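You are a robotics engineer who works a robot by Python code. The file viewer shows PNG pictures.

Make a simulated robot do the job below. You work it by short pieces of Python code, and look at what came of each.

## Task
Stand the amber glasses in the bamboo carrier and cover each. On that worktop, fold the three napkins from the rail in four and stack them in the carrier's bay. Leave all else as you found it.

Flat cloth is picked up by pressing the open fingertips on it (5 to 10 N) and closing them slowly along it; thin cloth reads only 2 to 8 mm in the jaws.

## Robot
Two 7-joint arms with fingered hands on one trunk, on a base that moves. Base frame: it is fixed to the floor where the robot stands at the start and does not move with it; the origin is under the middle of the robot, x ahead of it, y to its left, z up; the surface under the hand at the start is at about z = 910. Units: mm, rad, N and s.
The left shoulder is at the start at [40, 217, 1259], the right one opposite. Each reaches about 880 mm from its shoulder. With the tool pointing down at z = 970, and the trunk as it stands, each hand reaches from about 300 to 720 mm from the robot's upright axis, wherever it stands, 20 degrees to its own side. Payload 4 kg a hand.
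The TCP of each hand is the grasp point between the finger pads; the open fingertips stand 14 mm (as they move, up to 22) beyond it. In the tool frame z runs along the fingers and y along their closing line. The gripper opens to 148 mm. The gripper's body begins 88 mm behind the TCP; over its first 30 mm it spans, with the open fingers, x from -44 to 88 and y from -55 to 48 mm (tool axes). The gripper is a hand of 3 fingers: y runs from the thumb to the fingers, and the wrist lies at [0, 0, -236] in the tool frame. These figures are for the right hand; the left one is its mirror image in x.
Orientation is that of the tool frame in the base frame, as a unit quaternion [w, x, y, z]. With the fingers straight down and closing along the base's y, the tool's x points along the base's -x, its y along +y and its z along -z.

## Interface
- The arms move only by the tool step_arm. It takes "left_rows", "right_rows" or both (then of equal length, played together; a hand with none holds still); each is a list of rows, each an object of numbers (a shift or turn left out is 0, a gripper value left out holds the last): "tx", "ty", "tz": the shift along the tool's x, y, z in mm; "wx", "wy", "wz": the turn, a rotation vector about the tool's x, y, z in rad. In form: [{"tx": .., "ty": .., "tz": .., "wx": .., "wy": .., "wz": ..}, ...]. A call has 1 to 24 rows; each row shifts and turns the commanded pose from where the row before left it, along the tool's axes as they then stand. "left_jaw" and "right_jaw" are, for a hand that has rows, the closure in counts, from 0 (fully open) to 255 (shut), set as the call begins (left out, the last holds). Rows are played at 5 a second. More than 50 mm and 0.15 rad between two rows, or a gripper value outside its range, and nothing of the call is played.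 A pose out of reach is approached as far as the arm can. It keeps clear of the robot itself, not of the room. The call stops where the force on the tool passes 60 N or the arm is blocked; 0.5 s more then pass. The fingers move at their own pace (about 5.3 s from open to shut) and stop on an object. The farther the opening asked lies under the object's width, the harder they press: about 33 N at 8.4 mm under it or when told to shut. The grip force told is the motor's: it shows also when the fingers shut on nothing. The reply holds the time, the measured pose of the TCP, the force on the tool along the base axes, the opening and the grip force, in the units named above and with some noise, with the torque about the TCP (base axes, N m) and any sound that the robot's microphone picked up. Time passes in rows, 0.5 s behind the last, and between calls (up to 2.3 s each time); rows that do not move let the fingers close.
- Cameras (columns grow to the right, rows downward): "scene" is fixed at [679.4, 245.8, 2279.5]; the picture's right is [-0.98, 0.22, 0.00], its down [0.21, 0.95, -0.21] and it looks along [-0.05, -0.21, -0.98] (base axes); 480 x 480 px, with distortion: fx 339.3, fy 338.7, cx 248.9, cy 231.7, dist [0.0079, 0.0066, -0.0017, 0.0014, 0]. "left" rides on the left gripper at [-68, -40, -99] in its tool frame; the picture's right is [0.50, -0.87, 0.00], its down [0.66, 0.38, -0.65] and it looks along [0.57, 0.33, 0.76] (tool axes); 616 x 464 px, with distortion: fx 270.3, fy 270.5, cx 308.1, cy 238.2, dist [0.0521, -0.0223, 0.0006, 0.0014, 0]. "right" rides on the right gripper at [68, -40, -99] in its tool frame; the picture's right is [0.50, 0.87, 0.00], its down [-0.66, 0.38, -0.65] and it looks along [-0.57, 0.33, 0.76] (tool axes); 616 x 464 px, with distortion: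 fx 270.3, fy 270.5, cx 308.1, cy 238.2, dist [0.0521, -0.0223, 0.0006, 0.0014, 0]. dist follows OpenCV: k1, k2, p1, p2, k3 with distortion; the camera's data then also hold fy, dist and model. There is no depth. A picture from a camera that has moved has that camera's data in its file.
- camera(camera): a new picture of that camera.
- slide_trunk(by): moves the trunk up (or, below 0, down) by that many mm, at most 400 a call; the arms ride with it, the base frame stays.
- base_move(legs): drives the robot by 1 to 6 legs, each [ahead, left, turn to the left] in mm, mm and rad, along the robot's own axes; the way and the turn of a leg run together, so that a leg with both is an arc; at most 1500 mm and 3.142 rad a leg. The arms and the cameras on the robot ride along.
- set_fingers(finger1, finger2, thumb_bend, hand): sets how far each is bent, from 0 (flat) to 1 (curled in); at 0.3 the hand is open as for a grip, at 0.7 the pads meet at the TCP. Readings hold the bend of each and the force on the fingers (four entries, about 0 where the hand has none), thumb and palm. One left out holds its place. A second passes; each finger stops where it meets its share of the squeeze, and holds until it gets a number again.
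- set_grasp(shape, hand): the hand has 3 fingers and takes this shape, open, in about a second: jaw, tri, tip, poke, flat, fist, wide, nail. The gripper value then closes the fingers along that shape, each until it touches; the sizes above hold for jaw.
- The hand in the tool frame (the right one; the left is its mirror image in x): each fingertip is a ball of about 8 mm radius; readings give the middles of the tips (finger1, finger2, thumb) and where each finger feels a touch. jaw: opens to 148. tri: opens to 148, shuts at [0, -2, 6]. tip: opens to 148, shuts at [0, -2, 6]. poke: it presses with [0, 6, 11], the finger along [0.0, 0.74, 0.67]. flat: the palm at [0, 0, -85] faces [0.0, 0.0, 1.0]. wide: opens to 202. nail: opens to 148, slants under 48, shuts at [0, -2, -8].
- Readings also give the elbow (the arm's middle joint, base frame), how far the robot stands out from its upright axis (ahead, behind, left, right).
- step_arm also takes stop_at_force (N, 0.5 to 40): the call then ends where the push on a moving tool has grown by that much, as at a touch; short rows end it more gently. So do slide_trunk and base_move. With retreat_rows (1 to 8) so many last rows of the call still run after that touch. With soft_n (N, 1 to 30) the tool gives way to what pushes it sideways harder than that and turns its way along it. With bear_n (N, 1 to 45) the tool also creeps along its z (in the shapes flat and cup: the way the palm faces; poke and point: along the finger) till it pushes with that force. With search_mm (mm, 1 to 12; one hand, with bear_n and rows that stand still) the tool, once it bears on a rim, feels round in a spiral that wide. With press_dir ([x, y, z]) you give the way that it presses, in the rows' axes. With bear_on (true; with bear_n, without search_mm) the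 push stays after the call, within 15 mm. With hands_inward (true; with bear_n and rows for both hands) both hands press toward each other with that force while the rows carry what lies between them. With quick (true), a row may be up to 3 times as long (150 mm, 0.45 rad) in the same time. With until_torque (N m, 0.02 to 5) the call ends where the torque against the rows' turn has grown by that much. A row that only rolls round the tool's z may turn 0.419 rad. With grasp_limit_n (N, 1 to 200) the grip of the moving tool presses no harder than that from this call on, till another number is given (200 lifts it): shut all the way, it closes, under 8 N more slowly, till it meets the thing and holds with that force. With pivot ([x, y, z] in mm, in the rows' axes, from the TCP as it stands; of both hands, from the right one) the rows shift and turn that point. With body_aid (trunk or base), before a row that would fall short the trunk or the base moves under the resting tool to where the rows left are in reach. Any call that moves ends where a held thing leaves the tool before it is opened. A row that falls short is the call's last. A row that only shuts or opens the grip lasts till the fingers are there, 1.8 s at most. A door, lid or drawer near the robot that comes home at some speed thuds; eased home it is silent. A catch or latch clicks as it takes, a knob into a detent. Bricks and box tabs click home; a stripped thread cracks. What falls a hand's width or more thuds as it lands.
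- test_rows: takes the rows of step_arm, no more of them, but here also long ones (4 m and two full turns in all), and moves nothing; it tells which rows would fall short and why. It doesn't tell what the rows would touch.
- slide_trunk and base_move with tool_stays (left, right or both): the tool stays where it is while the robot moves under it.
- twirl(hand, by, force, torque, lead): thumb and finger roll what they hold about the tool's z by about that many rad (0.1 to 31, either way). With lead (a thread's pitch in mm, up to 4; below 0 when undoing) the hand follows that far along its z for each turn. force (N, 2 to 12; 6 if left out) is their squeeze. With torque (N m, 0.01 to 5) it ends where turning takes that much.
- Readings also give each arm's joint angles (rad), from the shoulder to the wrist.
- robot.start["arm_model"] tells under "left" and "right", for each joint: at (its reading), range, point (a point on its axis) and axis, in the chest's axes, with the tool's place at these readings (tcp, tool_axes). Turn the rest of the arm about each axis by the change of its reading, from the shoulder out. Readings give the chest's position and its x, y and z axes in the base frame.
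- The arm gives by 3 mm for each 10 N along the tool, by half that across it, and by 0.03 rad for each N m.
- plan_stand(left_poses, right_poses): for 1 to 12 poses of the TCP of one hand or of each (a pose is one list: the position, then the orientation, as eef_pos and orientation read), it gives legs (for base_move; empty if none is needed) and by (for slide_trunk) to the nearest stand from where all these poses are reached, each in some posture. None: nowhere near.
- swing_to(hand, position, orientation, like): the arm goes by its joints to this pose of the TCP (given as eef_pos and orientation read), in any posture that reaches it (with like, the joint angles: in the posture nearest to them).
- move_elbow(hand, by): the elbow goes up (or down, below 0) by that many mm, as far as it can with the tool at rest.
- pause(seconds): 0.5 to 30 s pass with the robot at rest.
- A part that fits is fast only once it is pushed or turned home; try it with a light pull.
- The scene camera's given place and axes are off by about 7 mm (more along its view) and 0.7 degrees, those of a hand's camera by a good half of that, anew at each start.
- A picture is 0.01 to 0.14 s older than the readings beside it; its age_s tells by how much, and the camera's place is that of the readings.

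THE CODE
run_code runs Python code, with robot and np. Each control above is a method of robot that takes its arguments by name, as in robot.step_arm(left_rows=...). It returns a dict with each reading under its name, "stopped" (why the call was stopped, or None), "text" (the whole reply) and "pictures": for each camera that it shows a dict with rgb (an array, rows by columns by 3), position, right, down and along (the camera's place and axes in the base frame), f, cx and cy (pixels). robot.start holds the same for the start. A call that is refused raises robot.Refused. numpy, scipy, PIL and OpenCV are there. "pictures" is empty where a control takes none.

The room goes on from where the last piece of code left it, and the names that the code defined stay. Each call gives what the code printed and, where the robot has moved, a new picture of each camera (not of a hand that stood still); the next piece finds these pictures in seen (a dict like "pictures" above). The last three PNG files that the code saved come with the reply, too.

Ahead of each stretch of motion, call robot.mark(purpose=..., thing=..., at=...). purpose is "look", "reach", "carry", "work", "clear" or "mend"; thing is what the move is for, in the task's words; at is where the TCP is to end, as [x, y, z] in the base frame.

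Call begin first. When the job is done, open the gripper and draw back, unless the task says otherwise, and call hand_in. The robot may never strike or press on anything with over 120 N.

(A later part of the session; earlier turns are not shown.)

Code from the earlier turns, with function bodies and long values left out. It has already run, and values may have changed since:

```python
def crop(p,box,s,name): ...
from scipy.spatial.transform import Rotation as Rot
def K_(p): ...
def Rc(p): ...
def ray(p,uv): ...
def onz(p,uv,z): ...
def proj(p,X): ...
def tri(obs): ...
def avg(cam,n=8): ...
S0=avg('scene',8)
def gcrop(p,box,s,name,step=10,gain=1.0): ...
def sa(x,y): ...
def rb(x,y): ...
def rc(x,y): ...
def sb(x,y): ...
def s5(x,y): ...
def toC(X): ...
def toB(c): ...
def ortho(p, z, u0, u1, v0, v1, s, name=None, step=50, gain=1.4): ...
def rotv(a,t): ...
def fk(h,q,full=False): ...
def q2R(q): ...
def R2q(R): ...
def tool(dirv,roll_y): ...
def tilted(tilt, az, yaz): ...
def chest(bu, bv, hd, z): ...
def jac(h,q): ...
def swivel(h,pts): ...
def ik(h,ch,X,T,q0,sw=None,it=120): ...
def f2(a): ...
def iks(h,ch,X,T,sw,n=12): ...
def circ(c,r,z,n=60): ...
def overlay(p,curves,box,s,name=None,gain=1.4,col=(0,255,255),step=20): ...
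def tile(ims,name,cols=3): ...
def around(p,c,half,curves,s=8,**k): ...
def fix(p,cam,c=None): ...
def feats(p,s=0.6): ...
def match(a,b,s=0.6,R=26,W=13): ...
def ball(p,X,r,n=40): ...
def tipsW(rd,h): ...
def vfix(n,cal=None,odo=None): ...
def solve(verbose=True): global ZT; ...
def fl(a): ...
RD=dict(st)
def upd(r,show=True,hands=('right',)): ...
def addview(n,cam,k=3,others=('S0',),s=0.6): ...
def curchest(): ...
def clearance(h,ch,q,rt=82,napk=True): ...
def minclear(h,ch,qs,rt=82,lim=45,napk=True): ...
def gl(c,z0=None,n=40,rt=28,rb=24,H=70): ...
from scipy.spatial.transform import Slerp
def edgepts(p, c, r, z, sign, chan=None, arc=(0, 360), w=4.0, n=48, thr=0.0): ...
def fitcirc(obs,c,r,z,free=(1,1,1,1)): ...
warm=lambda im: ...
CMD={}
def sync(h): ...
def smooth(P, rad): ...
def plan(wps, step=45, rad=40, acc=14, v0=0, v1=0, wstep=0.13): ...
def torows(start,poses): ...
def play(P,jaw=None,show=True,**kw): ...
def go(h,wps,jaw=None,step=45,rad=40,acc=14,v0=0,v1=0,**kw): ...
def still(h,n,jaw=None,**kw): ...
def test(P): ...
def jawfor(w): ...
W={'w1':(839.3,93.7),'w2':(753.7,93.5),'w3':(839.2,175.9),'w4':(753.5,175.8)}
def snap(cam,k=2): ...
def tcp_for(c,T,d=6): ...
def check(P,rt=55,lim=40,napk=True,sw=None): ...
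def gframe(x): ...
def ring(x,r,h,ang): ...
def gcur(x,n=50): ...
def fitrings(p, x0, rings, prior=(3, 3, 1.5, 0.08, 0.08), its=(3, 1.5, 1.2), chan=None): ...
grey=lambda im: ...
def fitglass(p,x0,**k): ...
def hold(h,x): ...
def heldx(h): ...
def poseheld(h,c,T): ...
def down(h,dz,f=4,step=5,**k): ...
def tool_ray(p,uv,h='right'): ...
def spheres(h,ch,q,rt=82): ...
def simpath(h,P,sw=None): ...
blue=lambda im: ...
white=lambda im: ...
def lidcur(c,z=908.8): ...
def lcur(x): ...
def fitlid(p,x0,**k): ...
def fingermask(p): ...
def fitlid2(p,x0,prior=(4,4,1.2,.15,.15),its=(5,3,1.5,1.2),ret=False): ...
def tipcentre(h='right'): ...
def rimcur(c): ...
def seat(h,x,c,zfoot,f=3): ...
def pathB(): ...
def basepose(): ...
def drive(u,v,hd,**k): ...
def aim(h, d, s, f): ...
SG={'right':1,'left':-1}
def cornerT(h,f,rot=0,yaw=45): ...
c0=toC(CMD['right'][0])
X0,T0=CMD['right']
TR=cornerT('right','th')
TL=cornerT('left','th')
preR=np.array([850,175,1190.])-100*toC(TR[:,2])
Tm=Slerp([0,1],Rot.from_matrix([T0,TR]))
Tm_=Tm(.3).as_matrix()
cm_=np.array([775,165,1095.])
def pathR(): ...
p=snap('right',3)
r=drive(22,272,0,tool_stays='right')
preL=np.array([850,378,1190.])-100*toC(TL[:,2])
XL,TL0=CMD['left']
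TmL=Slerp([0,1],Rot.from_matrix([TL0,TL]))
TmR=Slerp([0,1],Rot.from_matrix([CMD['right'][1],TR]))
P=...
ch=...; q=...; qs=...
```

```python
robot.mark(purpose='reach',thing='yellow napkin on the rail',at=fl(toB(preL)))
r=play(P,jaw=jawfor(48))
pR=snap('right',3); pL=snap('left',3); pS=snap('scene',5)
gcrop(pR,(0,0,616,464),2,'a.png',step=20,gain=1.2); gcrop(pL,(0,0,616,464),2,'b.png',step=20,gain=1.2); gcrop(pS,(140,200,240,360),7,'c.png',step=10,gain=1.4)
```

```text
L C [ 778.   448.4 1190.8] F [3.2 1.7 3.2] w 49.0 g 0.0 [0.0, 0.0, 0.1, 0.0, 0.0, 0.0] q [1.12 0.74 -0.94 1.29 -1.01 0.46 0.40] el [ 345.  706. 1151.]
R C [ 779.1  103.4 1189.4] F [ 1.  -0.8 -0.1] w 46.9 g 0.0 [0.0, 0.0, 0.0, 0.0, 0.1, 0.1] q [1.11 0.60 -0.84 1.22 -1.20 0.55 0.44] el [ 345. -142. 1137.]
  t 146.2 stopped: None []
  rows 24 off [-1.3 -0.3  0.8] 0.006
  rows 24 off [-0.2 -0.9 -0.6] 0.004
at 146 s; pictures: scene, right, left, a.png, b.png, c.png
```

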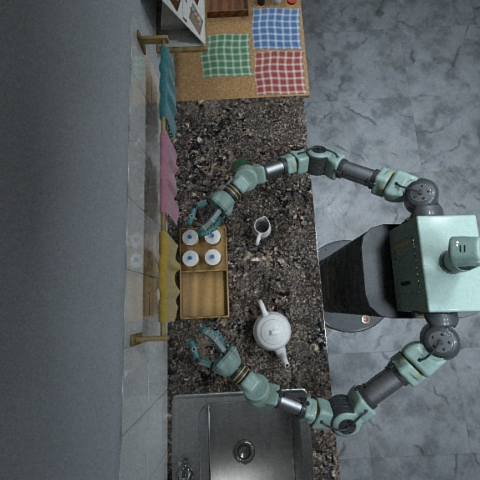

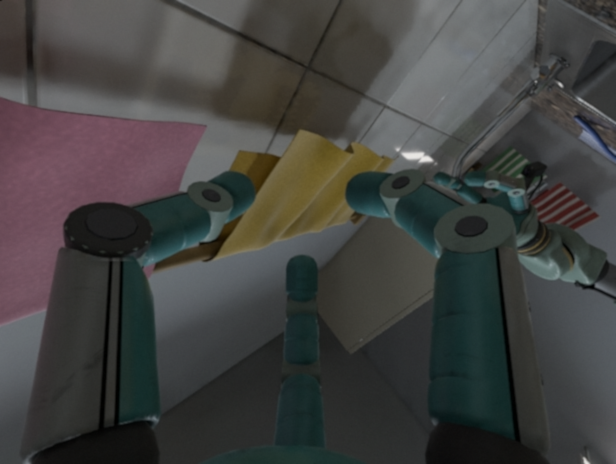

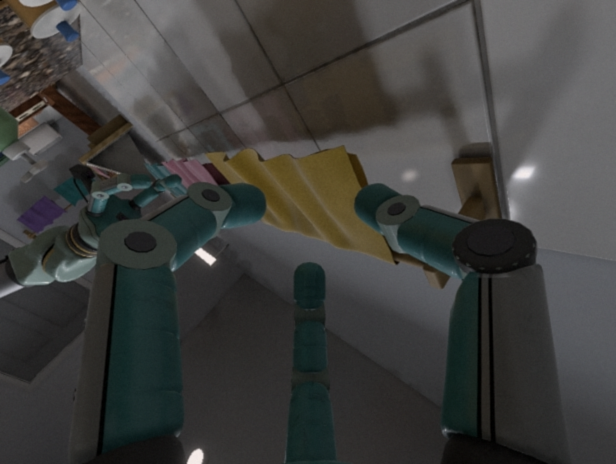

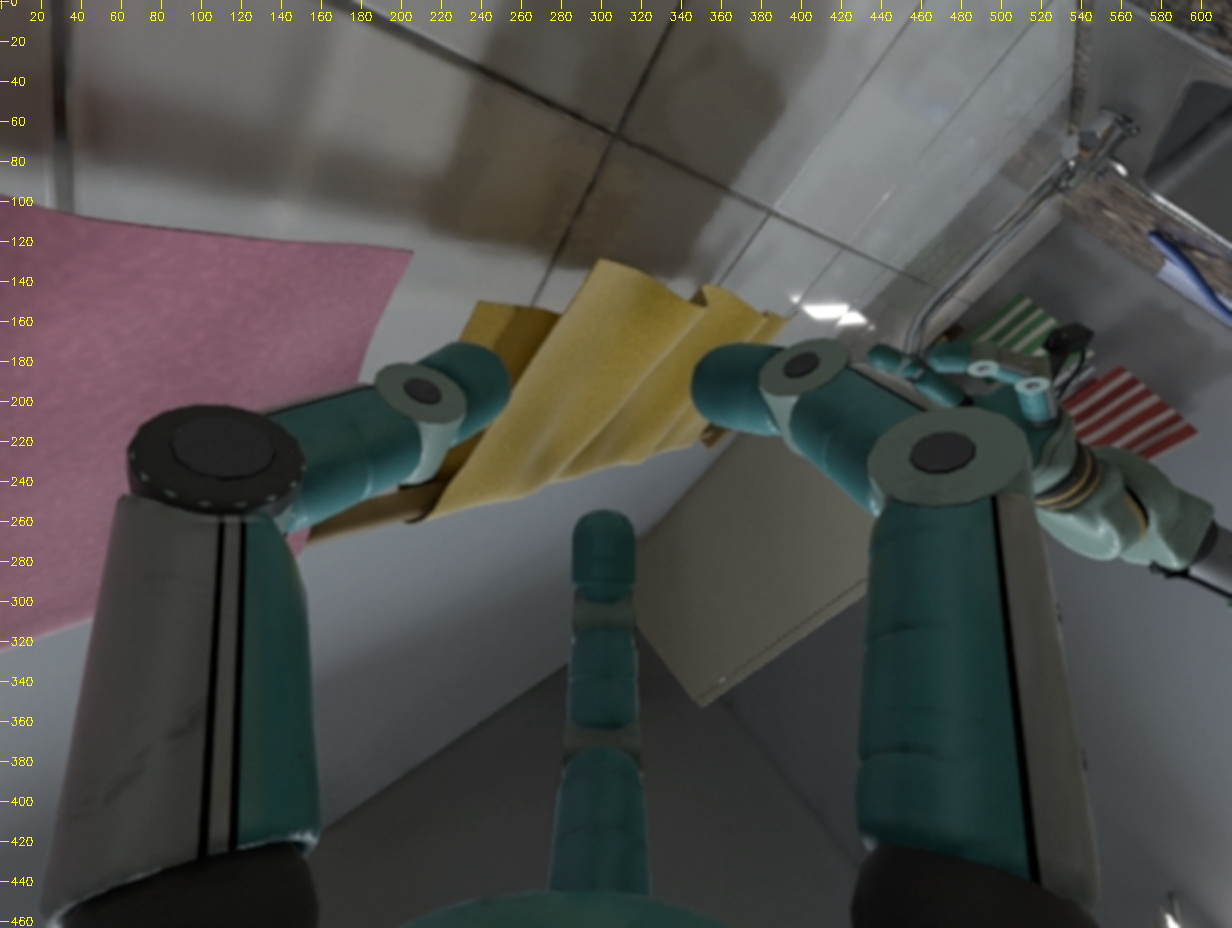

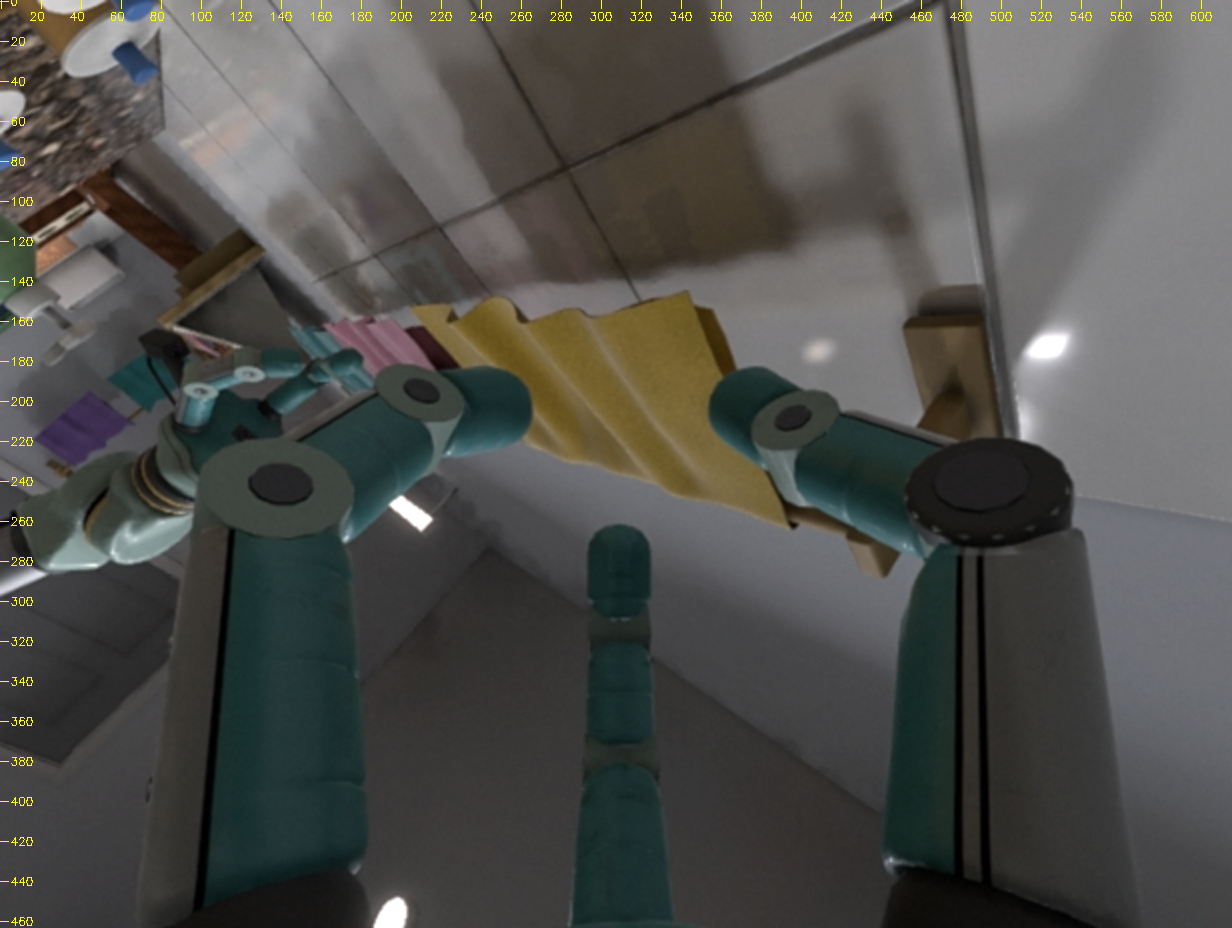

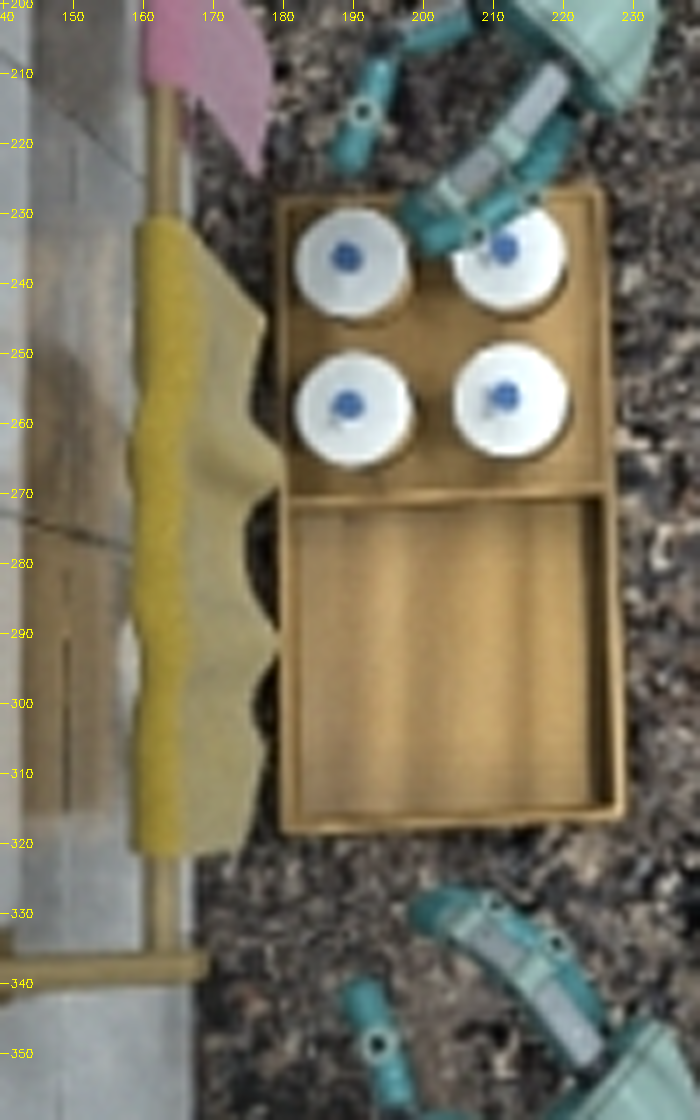

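```python
def T3(*obs):
    X,e=tri(obs); print(toC(X),e); return toC(X)
def onu(p,uv,u):
    o=toC(p['position']); d=toC(ray(p,uv)); return o+d*(u-o[0])/d[0]
yR=T3((pR,(299.3,129)),(pL,(205.7,152.3)),(pS,(177.3,245)))
yL=T3((pL,(344,145)),(pR,(394,158)),(pS,(174.2,320.5)))
T3((pR,(239.3,150)),(vfix('R0'),(268.5,379)))
print('rear L',[onu(pL,(356,153),u) for u in (865,872,880)])
pkL=T3((pR,(206,125)),(pS,(176.7,225)),(vfix('R0'),rc(697,343)))
print('top ends',onu(pR,(210,258),855),onu(pL,(395,262),855))
# the stand on the next table
print('stand',[ [toC(onz(vfix('S0'),uv,z)).round(0).tolist() for z in (1100,1200,1300,1400)] for uv in [(207,48),(157,50)]])
T3((pL,(80,160)),(vfix('S0'),(207,48)));T3((pL,(131,125)),(vfix('S0'),(157,50)))
gcrop(pL,(0,60,220,240),6,'a.png',step=10,gain=1.6)
gcrop(S0,(130,0,260,70),9,'b.png',step=10,gain=1.6)
```

```text
[ 849.9  159.8 1177.8] [0.9 1.3 1.2]
[ 858.9  401.3 1197.3] [3.7 3.  3.5]
[ 875.7  144.6 1215.5] [0.2 0.2]
rear L [array([ 865. ,  406.3, 1204.7]), array([ 872. ,  398.5, 1209.5]), array([ 880. ,  389.5, 1215.1])]
[ 850.1   91.9 1184.8] [0.8 0.4 1.3]
top ends [ 855.   144.4 1320.3] [ 855.   400.1 1324.1]
stand [[[744.0, -657.0, 1100.0], [734.0, -571.0, 1200.0], [724.0, -485.0, 1300.0], [714.0, -399.0, 1400.0]], [[945.0, -656.0, 1100.0], [918.0, -570.0, 1200.0], [891.0, -484.0, 1300.0], [864.0, -398.0, 1400.0]]]
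[ 746.3 -673.  1081. ] [0.2 0.2]
[ 948.3 -667.8 1086.1] [0.6 0.6]
at 146 s; pictures: a.png, b.png
```

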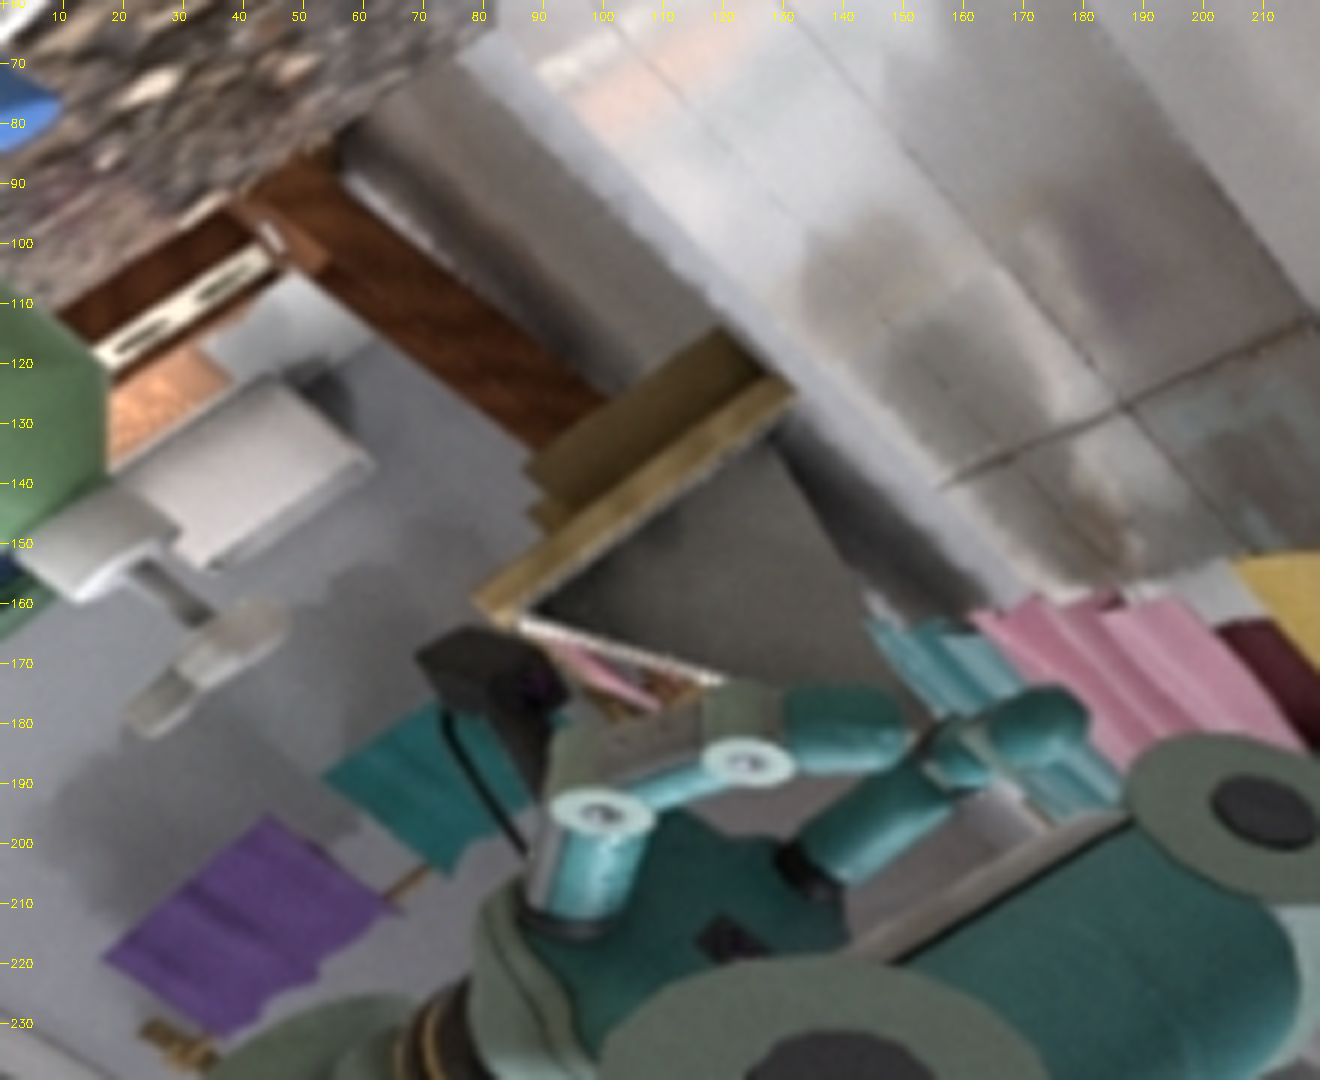

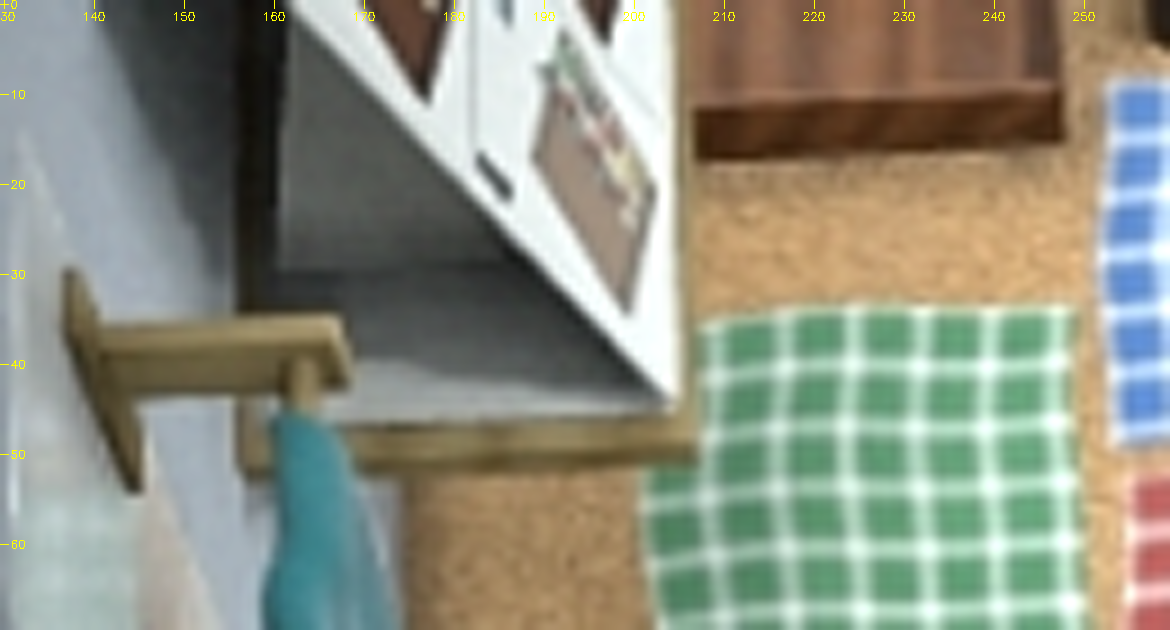

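```python
yL=T3((pL,(344,145)),(pS,(174.2,320.5)))
ln=[toB(onu(pL,(344,145),u)) for u in np.arange(840,880,5)]
print(toC(np.array(ln)))
tile([overlay(pS,[ln],(150,280,200,345),11,step=5),overlay(pR,[ln],(350,130,420,190),11,step=5),overlay(pL,[ln],(290,125,410,275),4.8,step=10,gain=2),overlay(vfix('R0'),[ln],(310,360,380,460),7,step=10)],'a.png',2)
```

```text
[ 858.1  402.8 1193.6] [2.7 2.7]
[[ 840.   428.2 1181.5]
 [ 845.   422.3 1184.6]
 [ 850.   416.4 1187.8]
 [ 855.   410.4 1190.9]
 [ 860.   404.5 1194.1]
 [ 865.   398.6 1197.3]
 [ 870.   392.7 1200.4]
 [ 875.   386.8 1203.6]]
at 146 s; pictures: a.png
```

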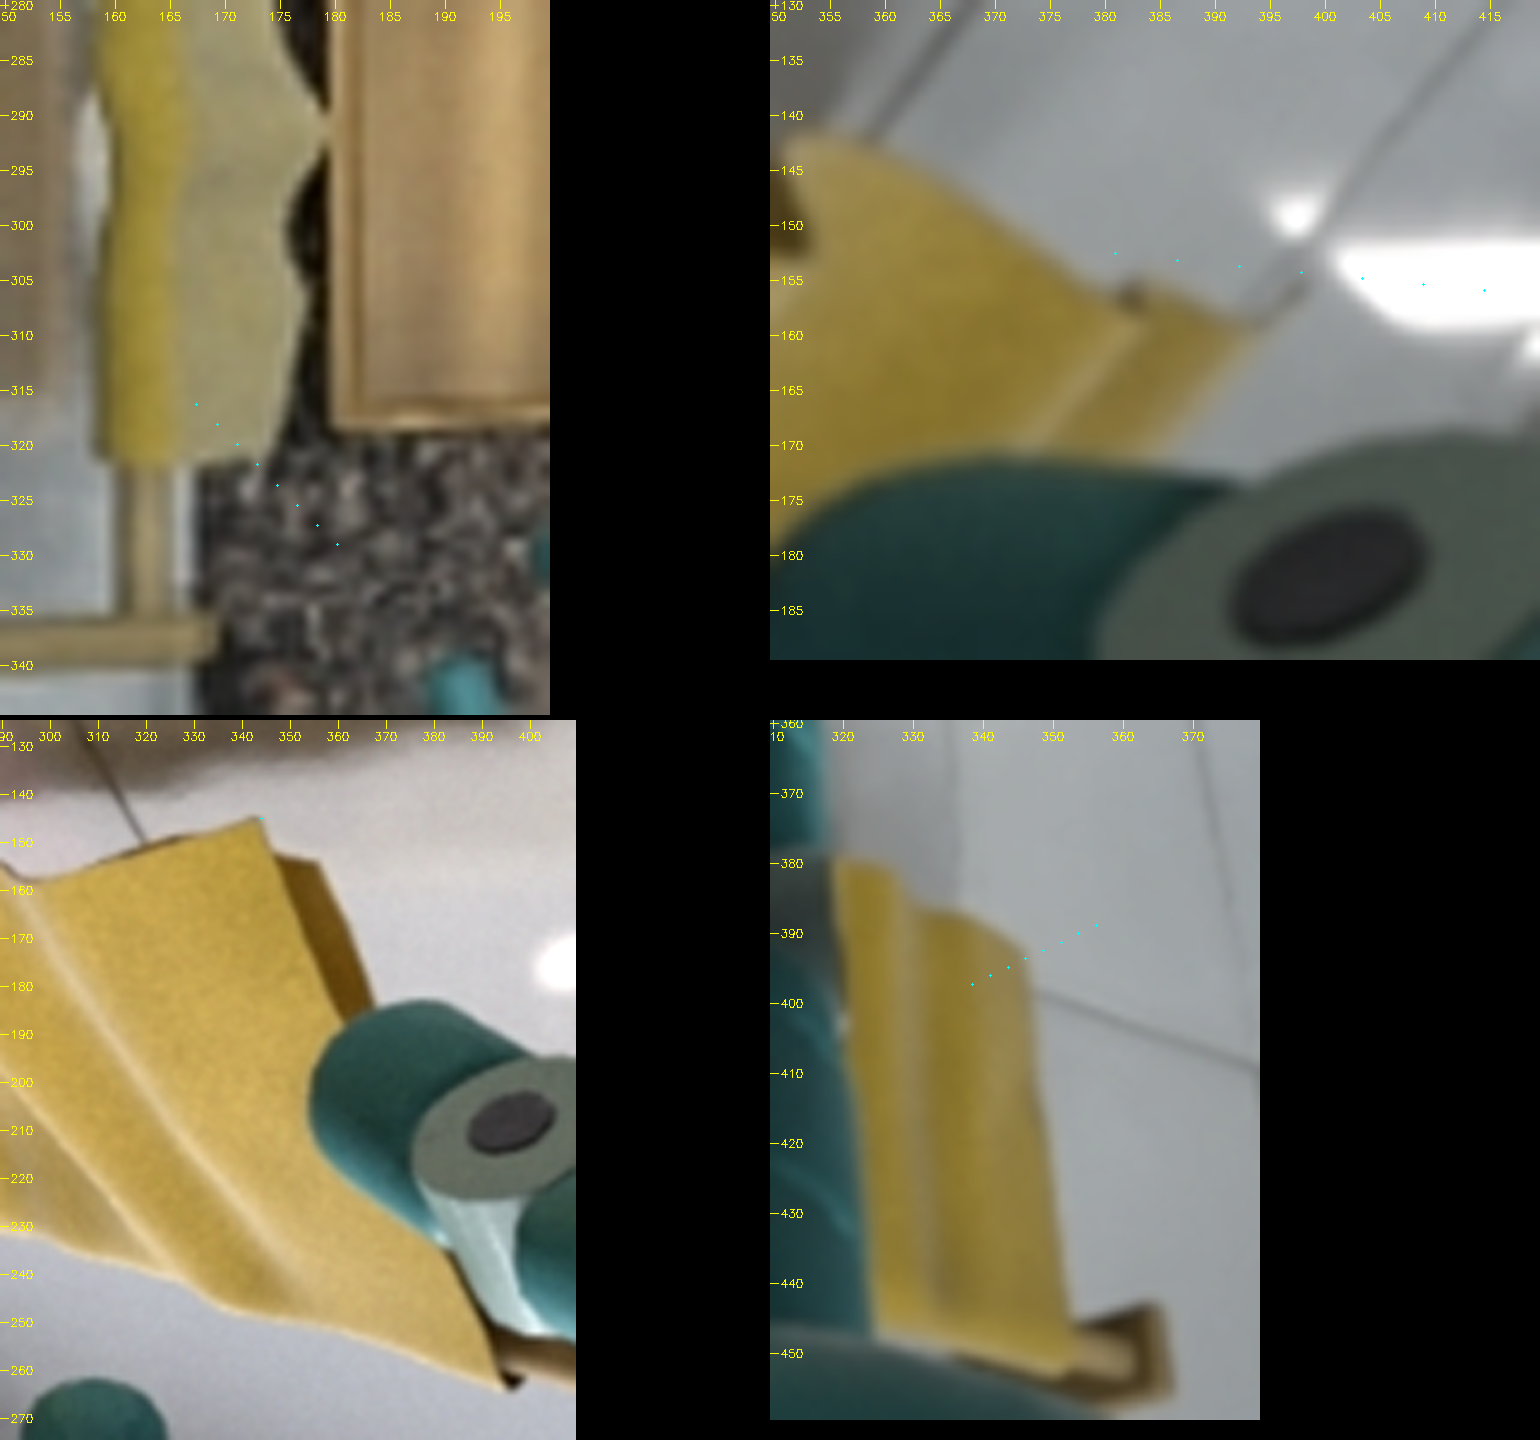

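```python
def go2(wl,wr,jaw=None,step=45,rad=40,acc=14,v0=0,v1=0,**kw):
    return play(plan({'left':[(toB(c),T) for c,T in wl],'right':[(toB(c),T) for c,T in wr]},step,rad,acc,v0,v1),jaw,**kw)
sync('left');sync('right')
gR=tcp_for((851,171.5,1189),TR); gL=tcp_for((856.5,393,1204),TL)
dR,dL=toC(TR[:,2]),toC(TL[:,2])
P=plan({'left':[(toB(gL-40*dL),TL),(toB(gL),TL)],'right':[(toB(gR-40*dR),TR),(toB(gR),TR)]},step=24,rad=15,acc=6)
print(test(P))
robot.mark(purpose='reach',thing='yellow napkin, lower corners',at=fl(toB(gL)))
r=play(P,jaw=jawfor(36))
def look2(box=(190,120,430,330),s=3,gain=1.7):
    a=snap('right',2); b=snap('left',2); tile([overlay(a,[],box,s,gain=gain),overlay(b,[],box,s,gain=gain)],'a.png',2); return a,b
pR,pL=look2()
```

```text
every row is in reach
left fingertips at the last pose, as now bent (base frame): [[897.0, 231.0, 1176.0], [898.0, 231.0, 1231.0], [937.0, 258.0, 1204.0]]
right fingertips at the last pose, as now bent (base frame): [[858.0, 35.0, 1161.0], [858.0, 35.0, 1217.0], [886.0, -4.0, 1189.0]]
L C [ 852.6  396.9 1204.2] F [3.1 2.4 3.2] w 36.0 g 0.0 [0.0, 0.1, 0.0, 0.1, 0.0, 0.0] q [1.27 0.45 -0.92 0.83 -1.02 0.63 0.18] el [ 406.  613. 1177.]
R C [ 846.8  166.5 1189.5] F [ 0.8 -1.3 -0.3] w 34.6 g 0.0 [0.0, 0.1, 0.1, 0.0, 0.0, 0.0] q [1.23 0.30 -0.79 0.77 -1.17 0.66 0.16] el [ 399.  -44. 1161.]
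  t 149.1 stopped: None []
  rows 8 off [ 0.3 -0.4  0.2] 0.006
  rows 8 off [ 0.  -0.8  0.5] 0.008
at 149 s; pictures: scene, right, left, a.png
```

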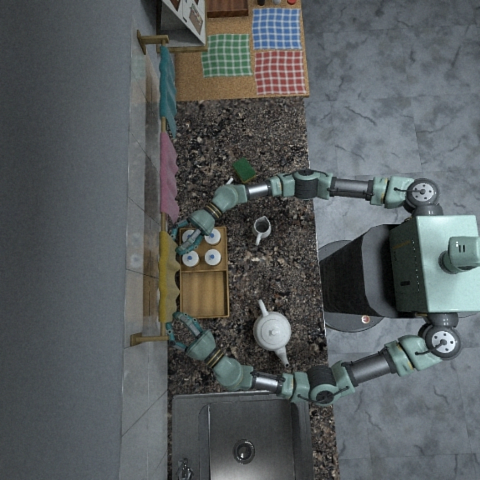

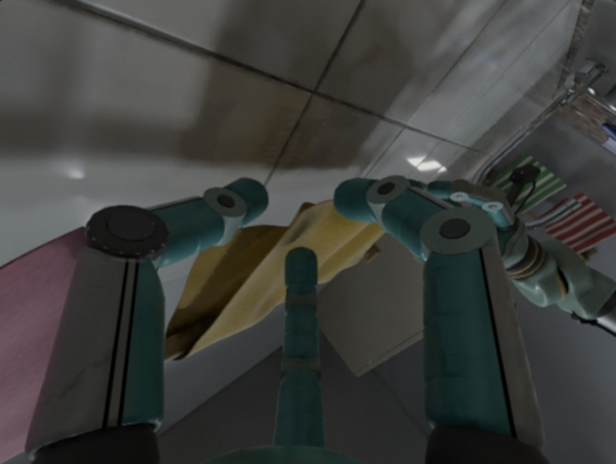

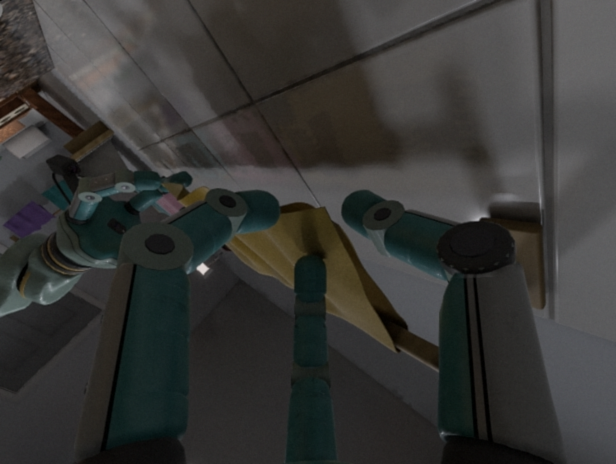

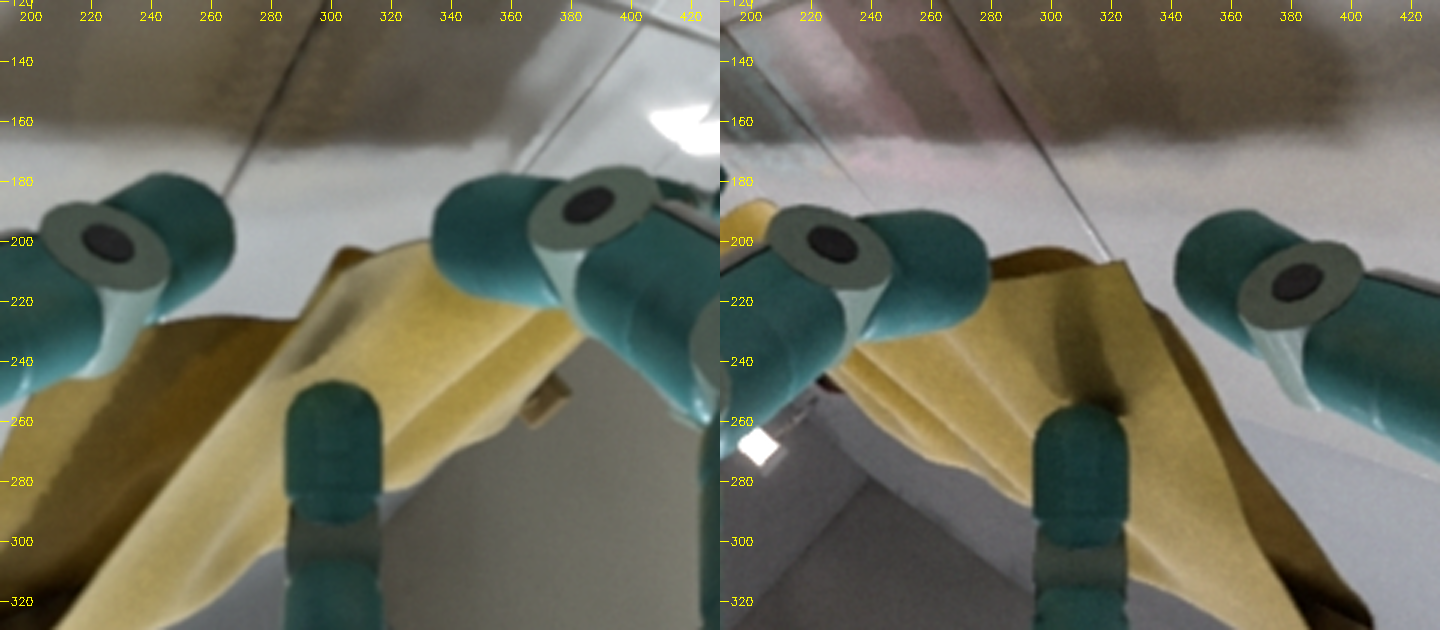

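```python
print(proj(pR,toB([850,160,1178])),proj(pR,toB([851,171.5,1189])),proj(pL,toB([859.5,405,1193.5])),proj(pL,toB([856.5,393,1204])),proj(pL,toB([872,399,1209])))
print([onu(pR,(303,202),u) for u in (846,850,854,858,862)])
print([onu(pL,(325,207),u) for u in (855,860,865,870)])
print(toC(tipsW(RD,'right')),toC(tipsW(RD,'left')))
pS=snap('scene',5)
tile([overlay(pS,[],(150,220,200,275),12,step=5),overlay(pS,[],(150,295,200,350),12,step=5),overlay(pR,[],(270,180,350,260),8,step=10,gain=2),overlay(pL,[],(270,180,350,260),8,step=10,gain=2)],'a.png',2)
```

```text
[299.9 210.3] [302.8 222.1] [317.2 215.9] [308.2 232.2] [339.4 219. ]
[array([ 846. ,  150.5, 1168.1]), array([ 850. ,  158.1, 1172.9]), array([ 854. ,  165.7, 1177.7]), array([ 858. ,  173.3, 1182.5]), array([ 862. ,  181. , 1187.3])]
[array([ 855. ,  422.9, 1181.3]), array([ 860. ,  414.1, 1187.3]), array([ 865. ,  405.4, 1193.2]), array([ 870. ,  396.7, 1199.2])]
[[ 841.8  180.1 1167.3]
 [ 841.1  179.4 1212.3]
 [ 869.   152.3 1189.7]] [[ 847.5  383.2 1182. ]
 [ 847.5  384.  1225. ]
 [ 875.6  411.6 1203.9]]
at 149 s; pictures: a.png
```

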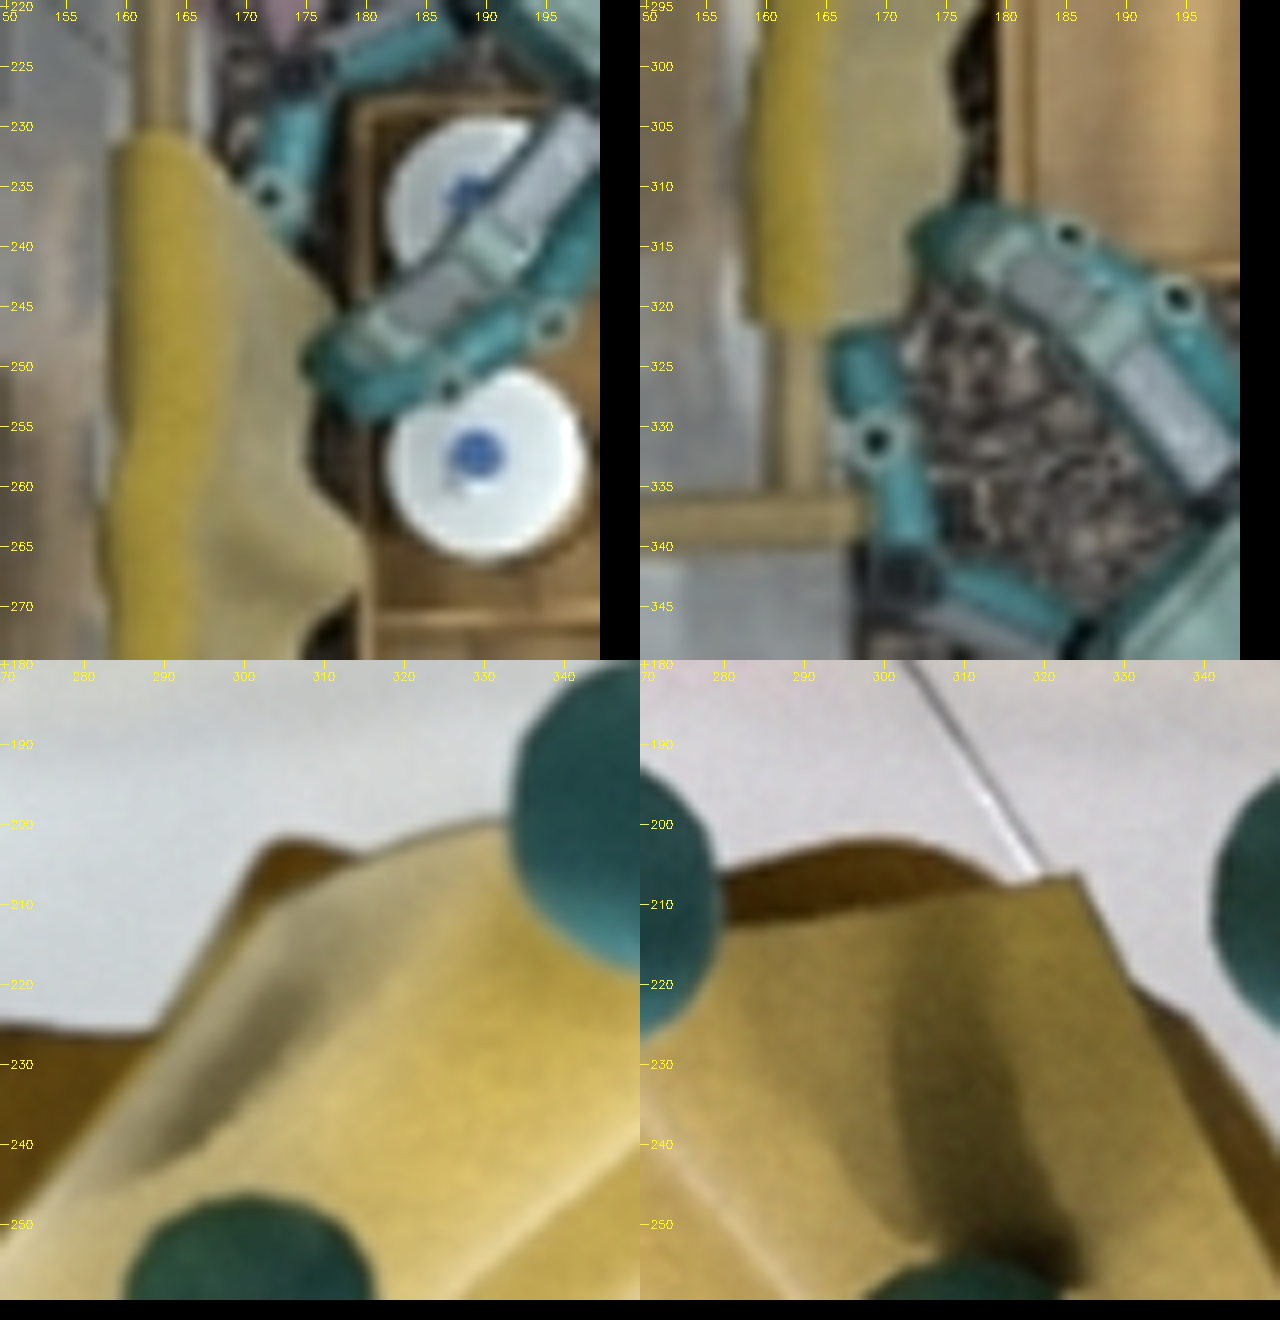

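```python
robot.mark(purpose='reach',thing='yellow napkin, lower corners',at=fl(toB(gL)))
r=still(('left','right'),5,jaw=255,grasp_limit_n=15)
for h in('left','right'): print(r[h+'_fingertips'],r.get(h+'_touch'))
pR,pL=look2((220,140,400,300),4,2)
```

```text
L C [ 852.4  397.  1204.3] F [3.2 1.8 3.5] w 0.0 g 15.1 [0.0, 0.0, 0.0, 0.0, 0.1, 0.1] q [1.27 0.45 -0.92 0.82 -1.02 0.63 0.18] el [ 406.  612. 1177.]
R C [ 846.6  166.6 1189.4] F [ 1.  -1.5 -0.3] w 0.0 g 15.2 [0.0, 0.0, 0.0, 0.0, 0.0, 0.0] q [1.23 0.30 -0.79 0.77 -1.17 0.66 0.16] el [ 399.  -44. 1161.]
  t 152.1 stopped: None []
  rows 5 off [ 0.2 -0.3  0.3] 0.006
  rows 5 off [-0.2 -0.6  0.4] 0.006
[[-3.0, 6.2, 5.9], [6.9, 6.4, 7.2], [0.3, -6.0, 6.9]] None
[[5.9, 3.7, 6.6], [-4.4, 5.1, 6.2], [-0.7, -5.8, 7.0]] None
at 152 s; pictures: scene, right, left, a.png
```

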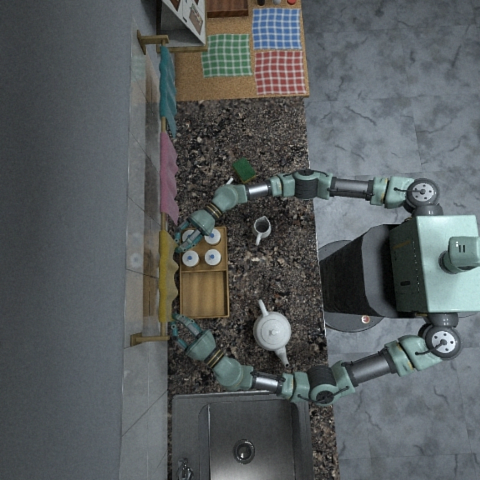

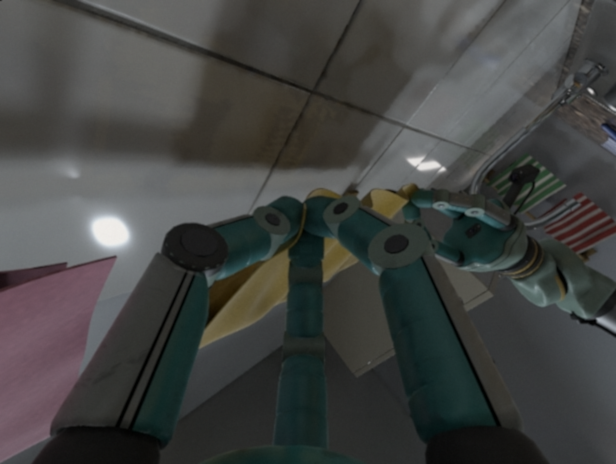

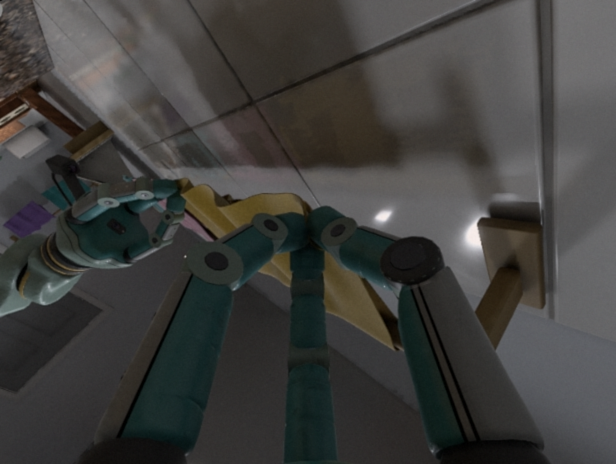

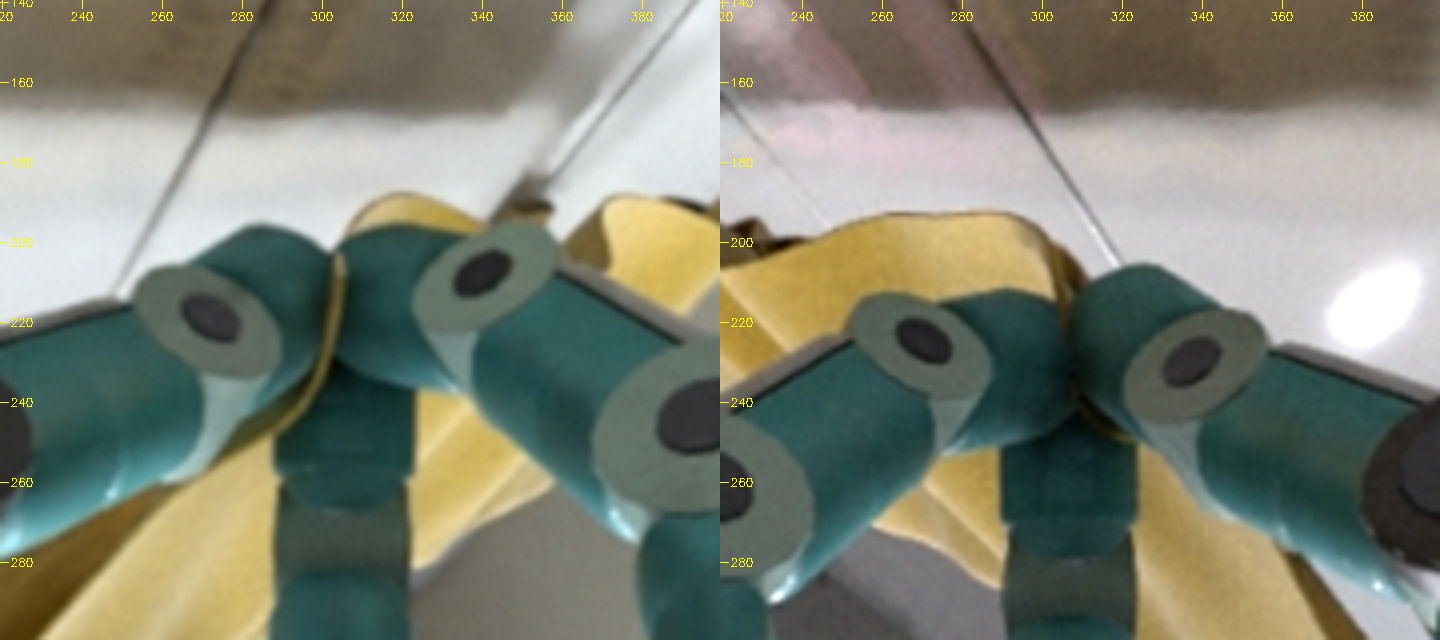

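```python
def pair(u,vc,z,w,rot,yaw=45,du=0,dz=0):
    o=[]
    for h in('left','right'):
        T=cornerT(h,'th',rot,yaw); g=-SG[h]; o.append((tcp_for((u+g*du/2,vc+g*w/2,z+g*dz/2),T),T))
    return o
def gopair(keys,jaw=None,dry=False,**k):
    w=[pair(*a) for a in keys]
    P=plan({'left':[(toB(a[0][0]),a[0][1]) for a in w],'right':[(toB(a[1][0]),a[1][1]) for a in w]},**{x:k.pop(x) for x in ('step','rad','acc','v0','v1') if x in k})
    if dry: return P
    return play(P,jaw,**k)
sync('left');sync('right')
robot.mark(purpose='carry',thing='yellow napkin off the rail',at=fl(toB([570,280,1350])))
r=gopair([(800,280,1208,224,20,45,4,12),(750,278,1245,227,40,45,0,8)],step=25,acc=7)
pR,pL=look2((130,100,490,400),2,1.8)
```

```text
L C [ 746.   396.1 1251.6] F [2.1 0.1 2.8] w 0.0 g 14.7 [0.0, 0.1, 0.1, 0.0, 0.1, 0.1] q [1.78 0.71 -1.61 1.27 -1.19 0.79 1.38] el [ 368.  694. 1320.]
R C [ 746.3  159.8 1243.9] F [ 1.1 -1.5  0.1] w 0.0 g 15.0 [0.1, 0.0, 0.0, 0.1, 0.1, 0.1] q [1.65 0.59 -1.38 1.23 -1.43 0.90 1.44] el [ 372. -135. 1290.]
  t 155.1 stopped: None []
  rows 9 off [-0.7  0.3 -0.1] 0.005
  rows 9 off [-0.4 -0.5  0.2] 0.004
at 156 s; pictures: scene, right, left, a.png
```

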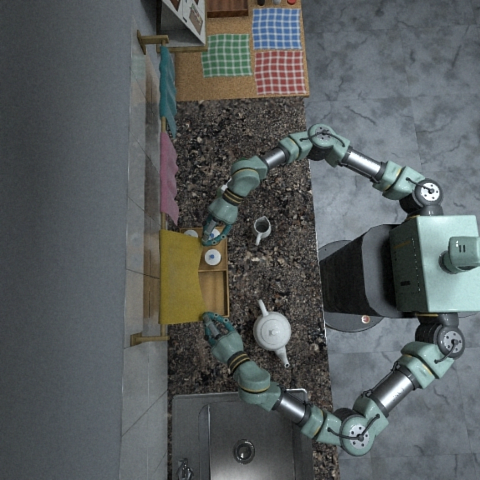

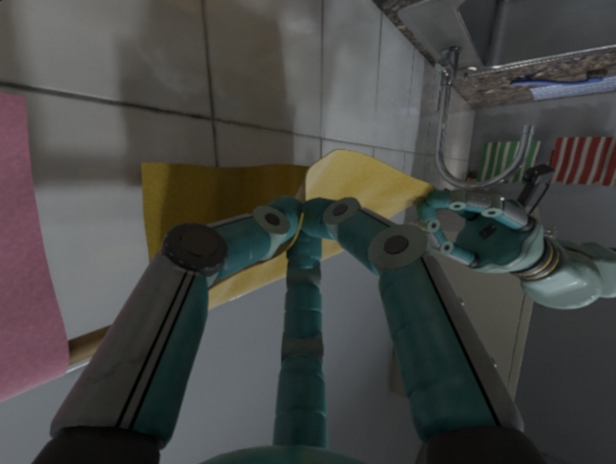

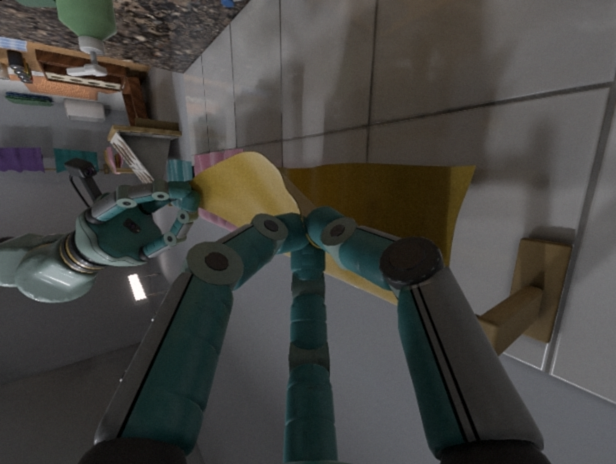

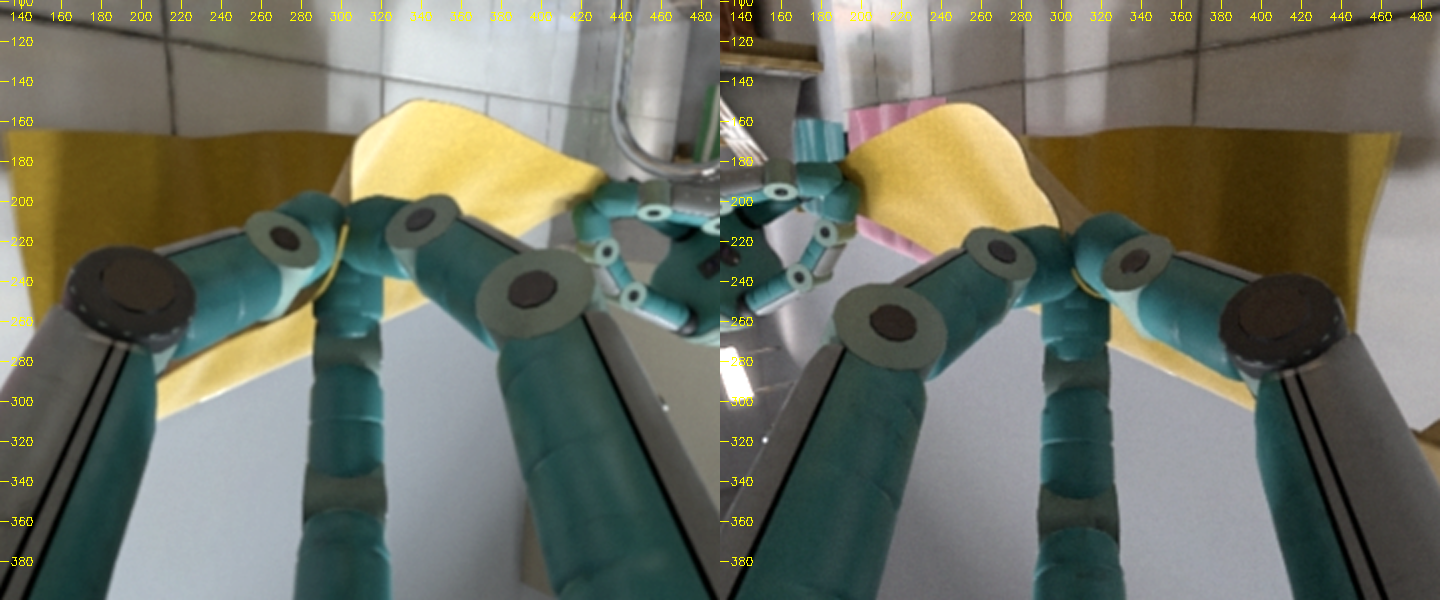

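```python
P=gopair([(680,276,1310,233,70,45),(590,275,1345,234,90,45),(540,275,1345,234,95,45)],dry=True,step=26,acc=7)
check(P,10,napk=False)
r=play(P)
pR=snap('right',2);pL=snap('left',2);pS=snap('scene',3)
tile([overlay(pR,[],(0,0,616,464),1.15,gain=1.3,step=40),overlay(pL,[],(0,0,616,464),1.15,gain=1.3,step=40)],'a.png',2)
```

```text
left ik 0.1 [2.18 0.71 -1.79 1.31 -1.04 1.71 1.78] {}
right ik 0.1 [2.03 0.63 -1.53 1.25 -1.22 1.81 1.81] {}
every row is in reach
left fingertips at the last pose, as now bent (base frame): [[596.0, 290.0, 1349.0], [605.0, 288.0, 1347.0], [599.0, 297.0, 1339.0]]
right fingertips at the last pose, as now bent (base frame): [[555.0, 67.0, 1349.0], [565.0, 66.0, 1348.0], [558.0, 60.0, 1341.0]]
L C [ 540.2  396.4 1348.1] F [ 2.3 -0.8  2.1] w 0.0 g 13.8 [0.0, 0.1, 0.0, 0.0, 0.0, 0.0] q [2.17 0.72 -1.76 1.33 -1.06 1.71 1.79] el [ 323.  699. 1421.]
R C [ 540.1  154.2 1350. ] F [ 1.4 -1.4 -0.8] w 0.0 g 15.1 [0.0, 0.0, 0.1, 0.1, 0.0, 0.0] q [2.04 0.63 -1.52 1.26 -1.23 1.81 1.82] el [ 333. -145. 1401.]
  t 161.4 stopped: None []
  rows 14 off [-0.2  0.1 -1.1] 0.003
  rows 14 off [-0.2  0.4  0.8] 0.004
at 162 s; pictures: scene, right, left, a.png
```

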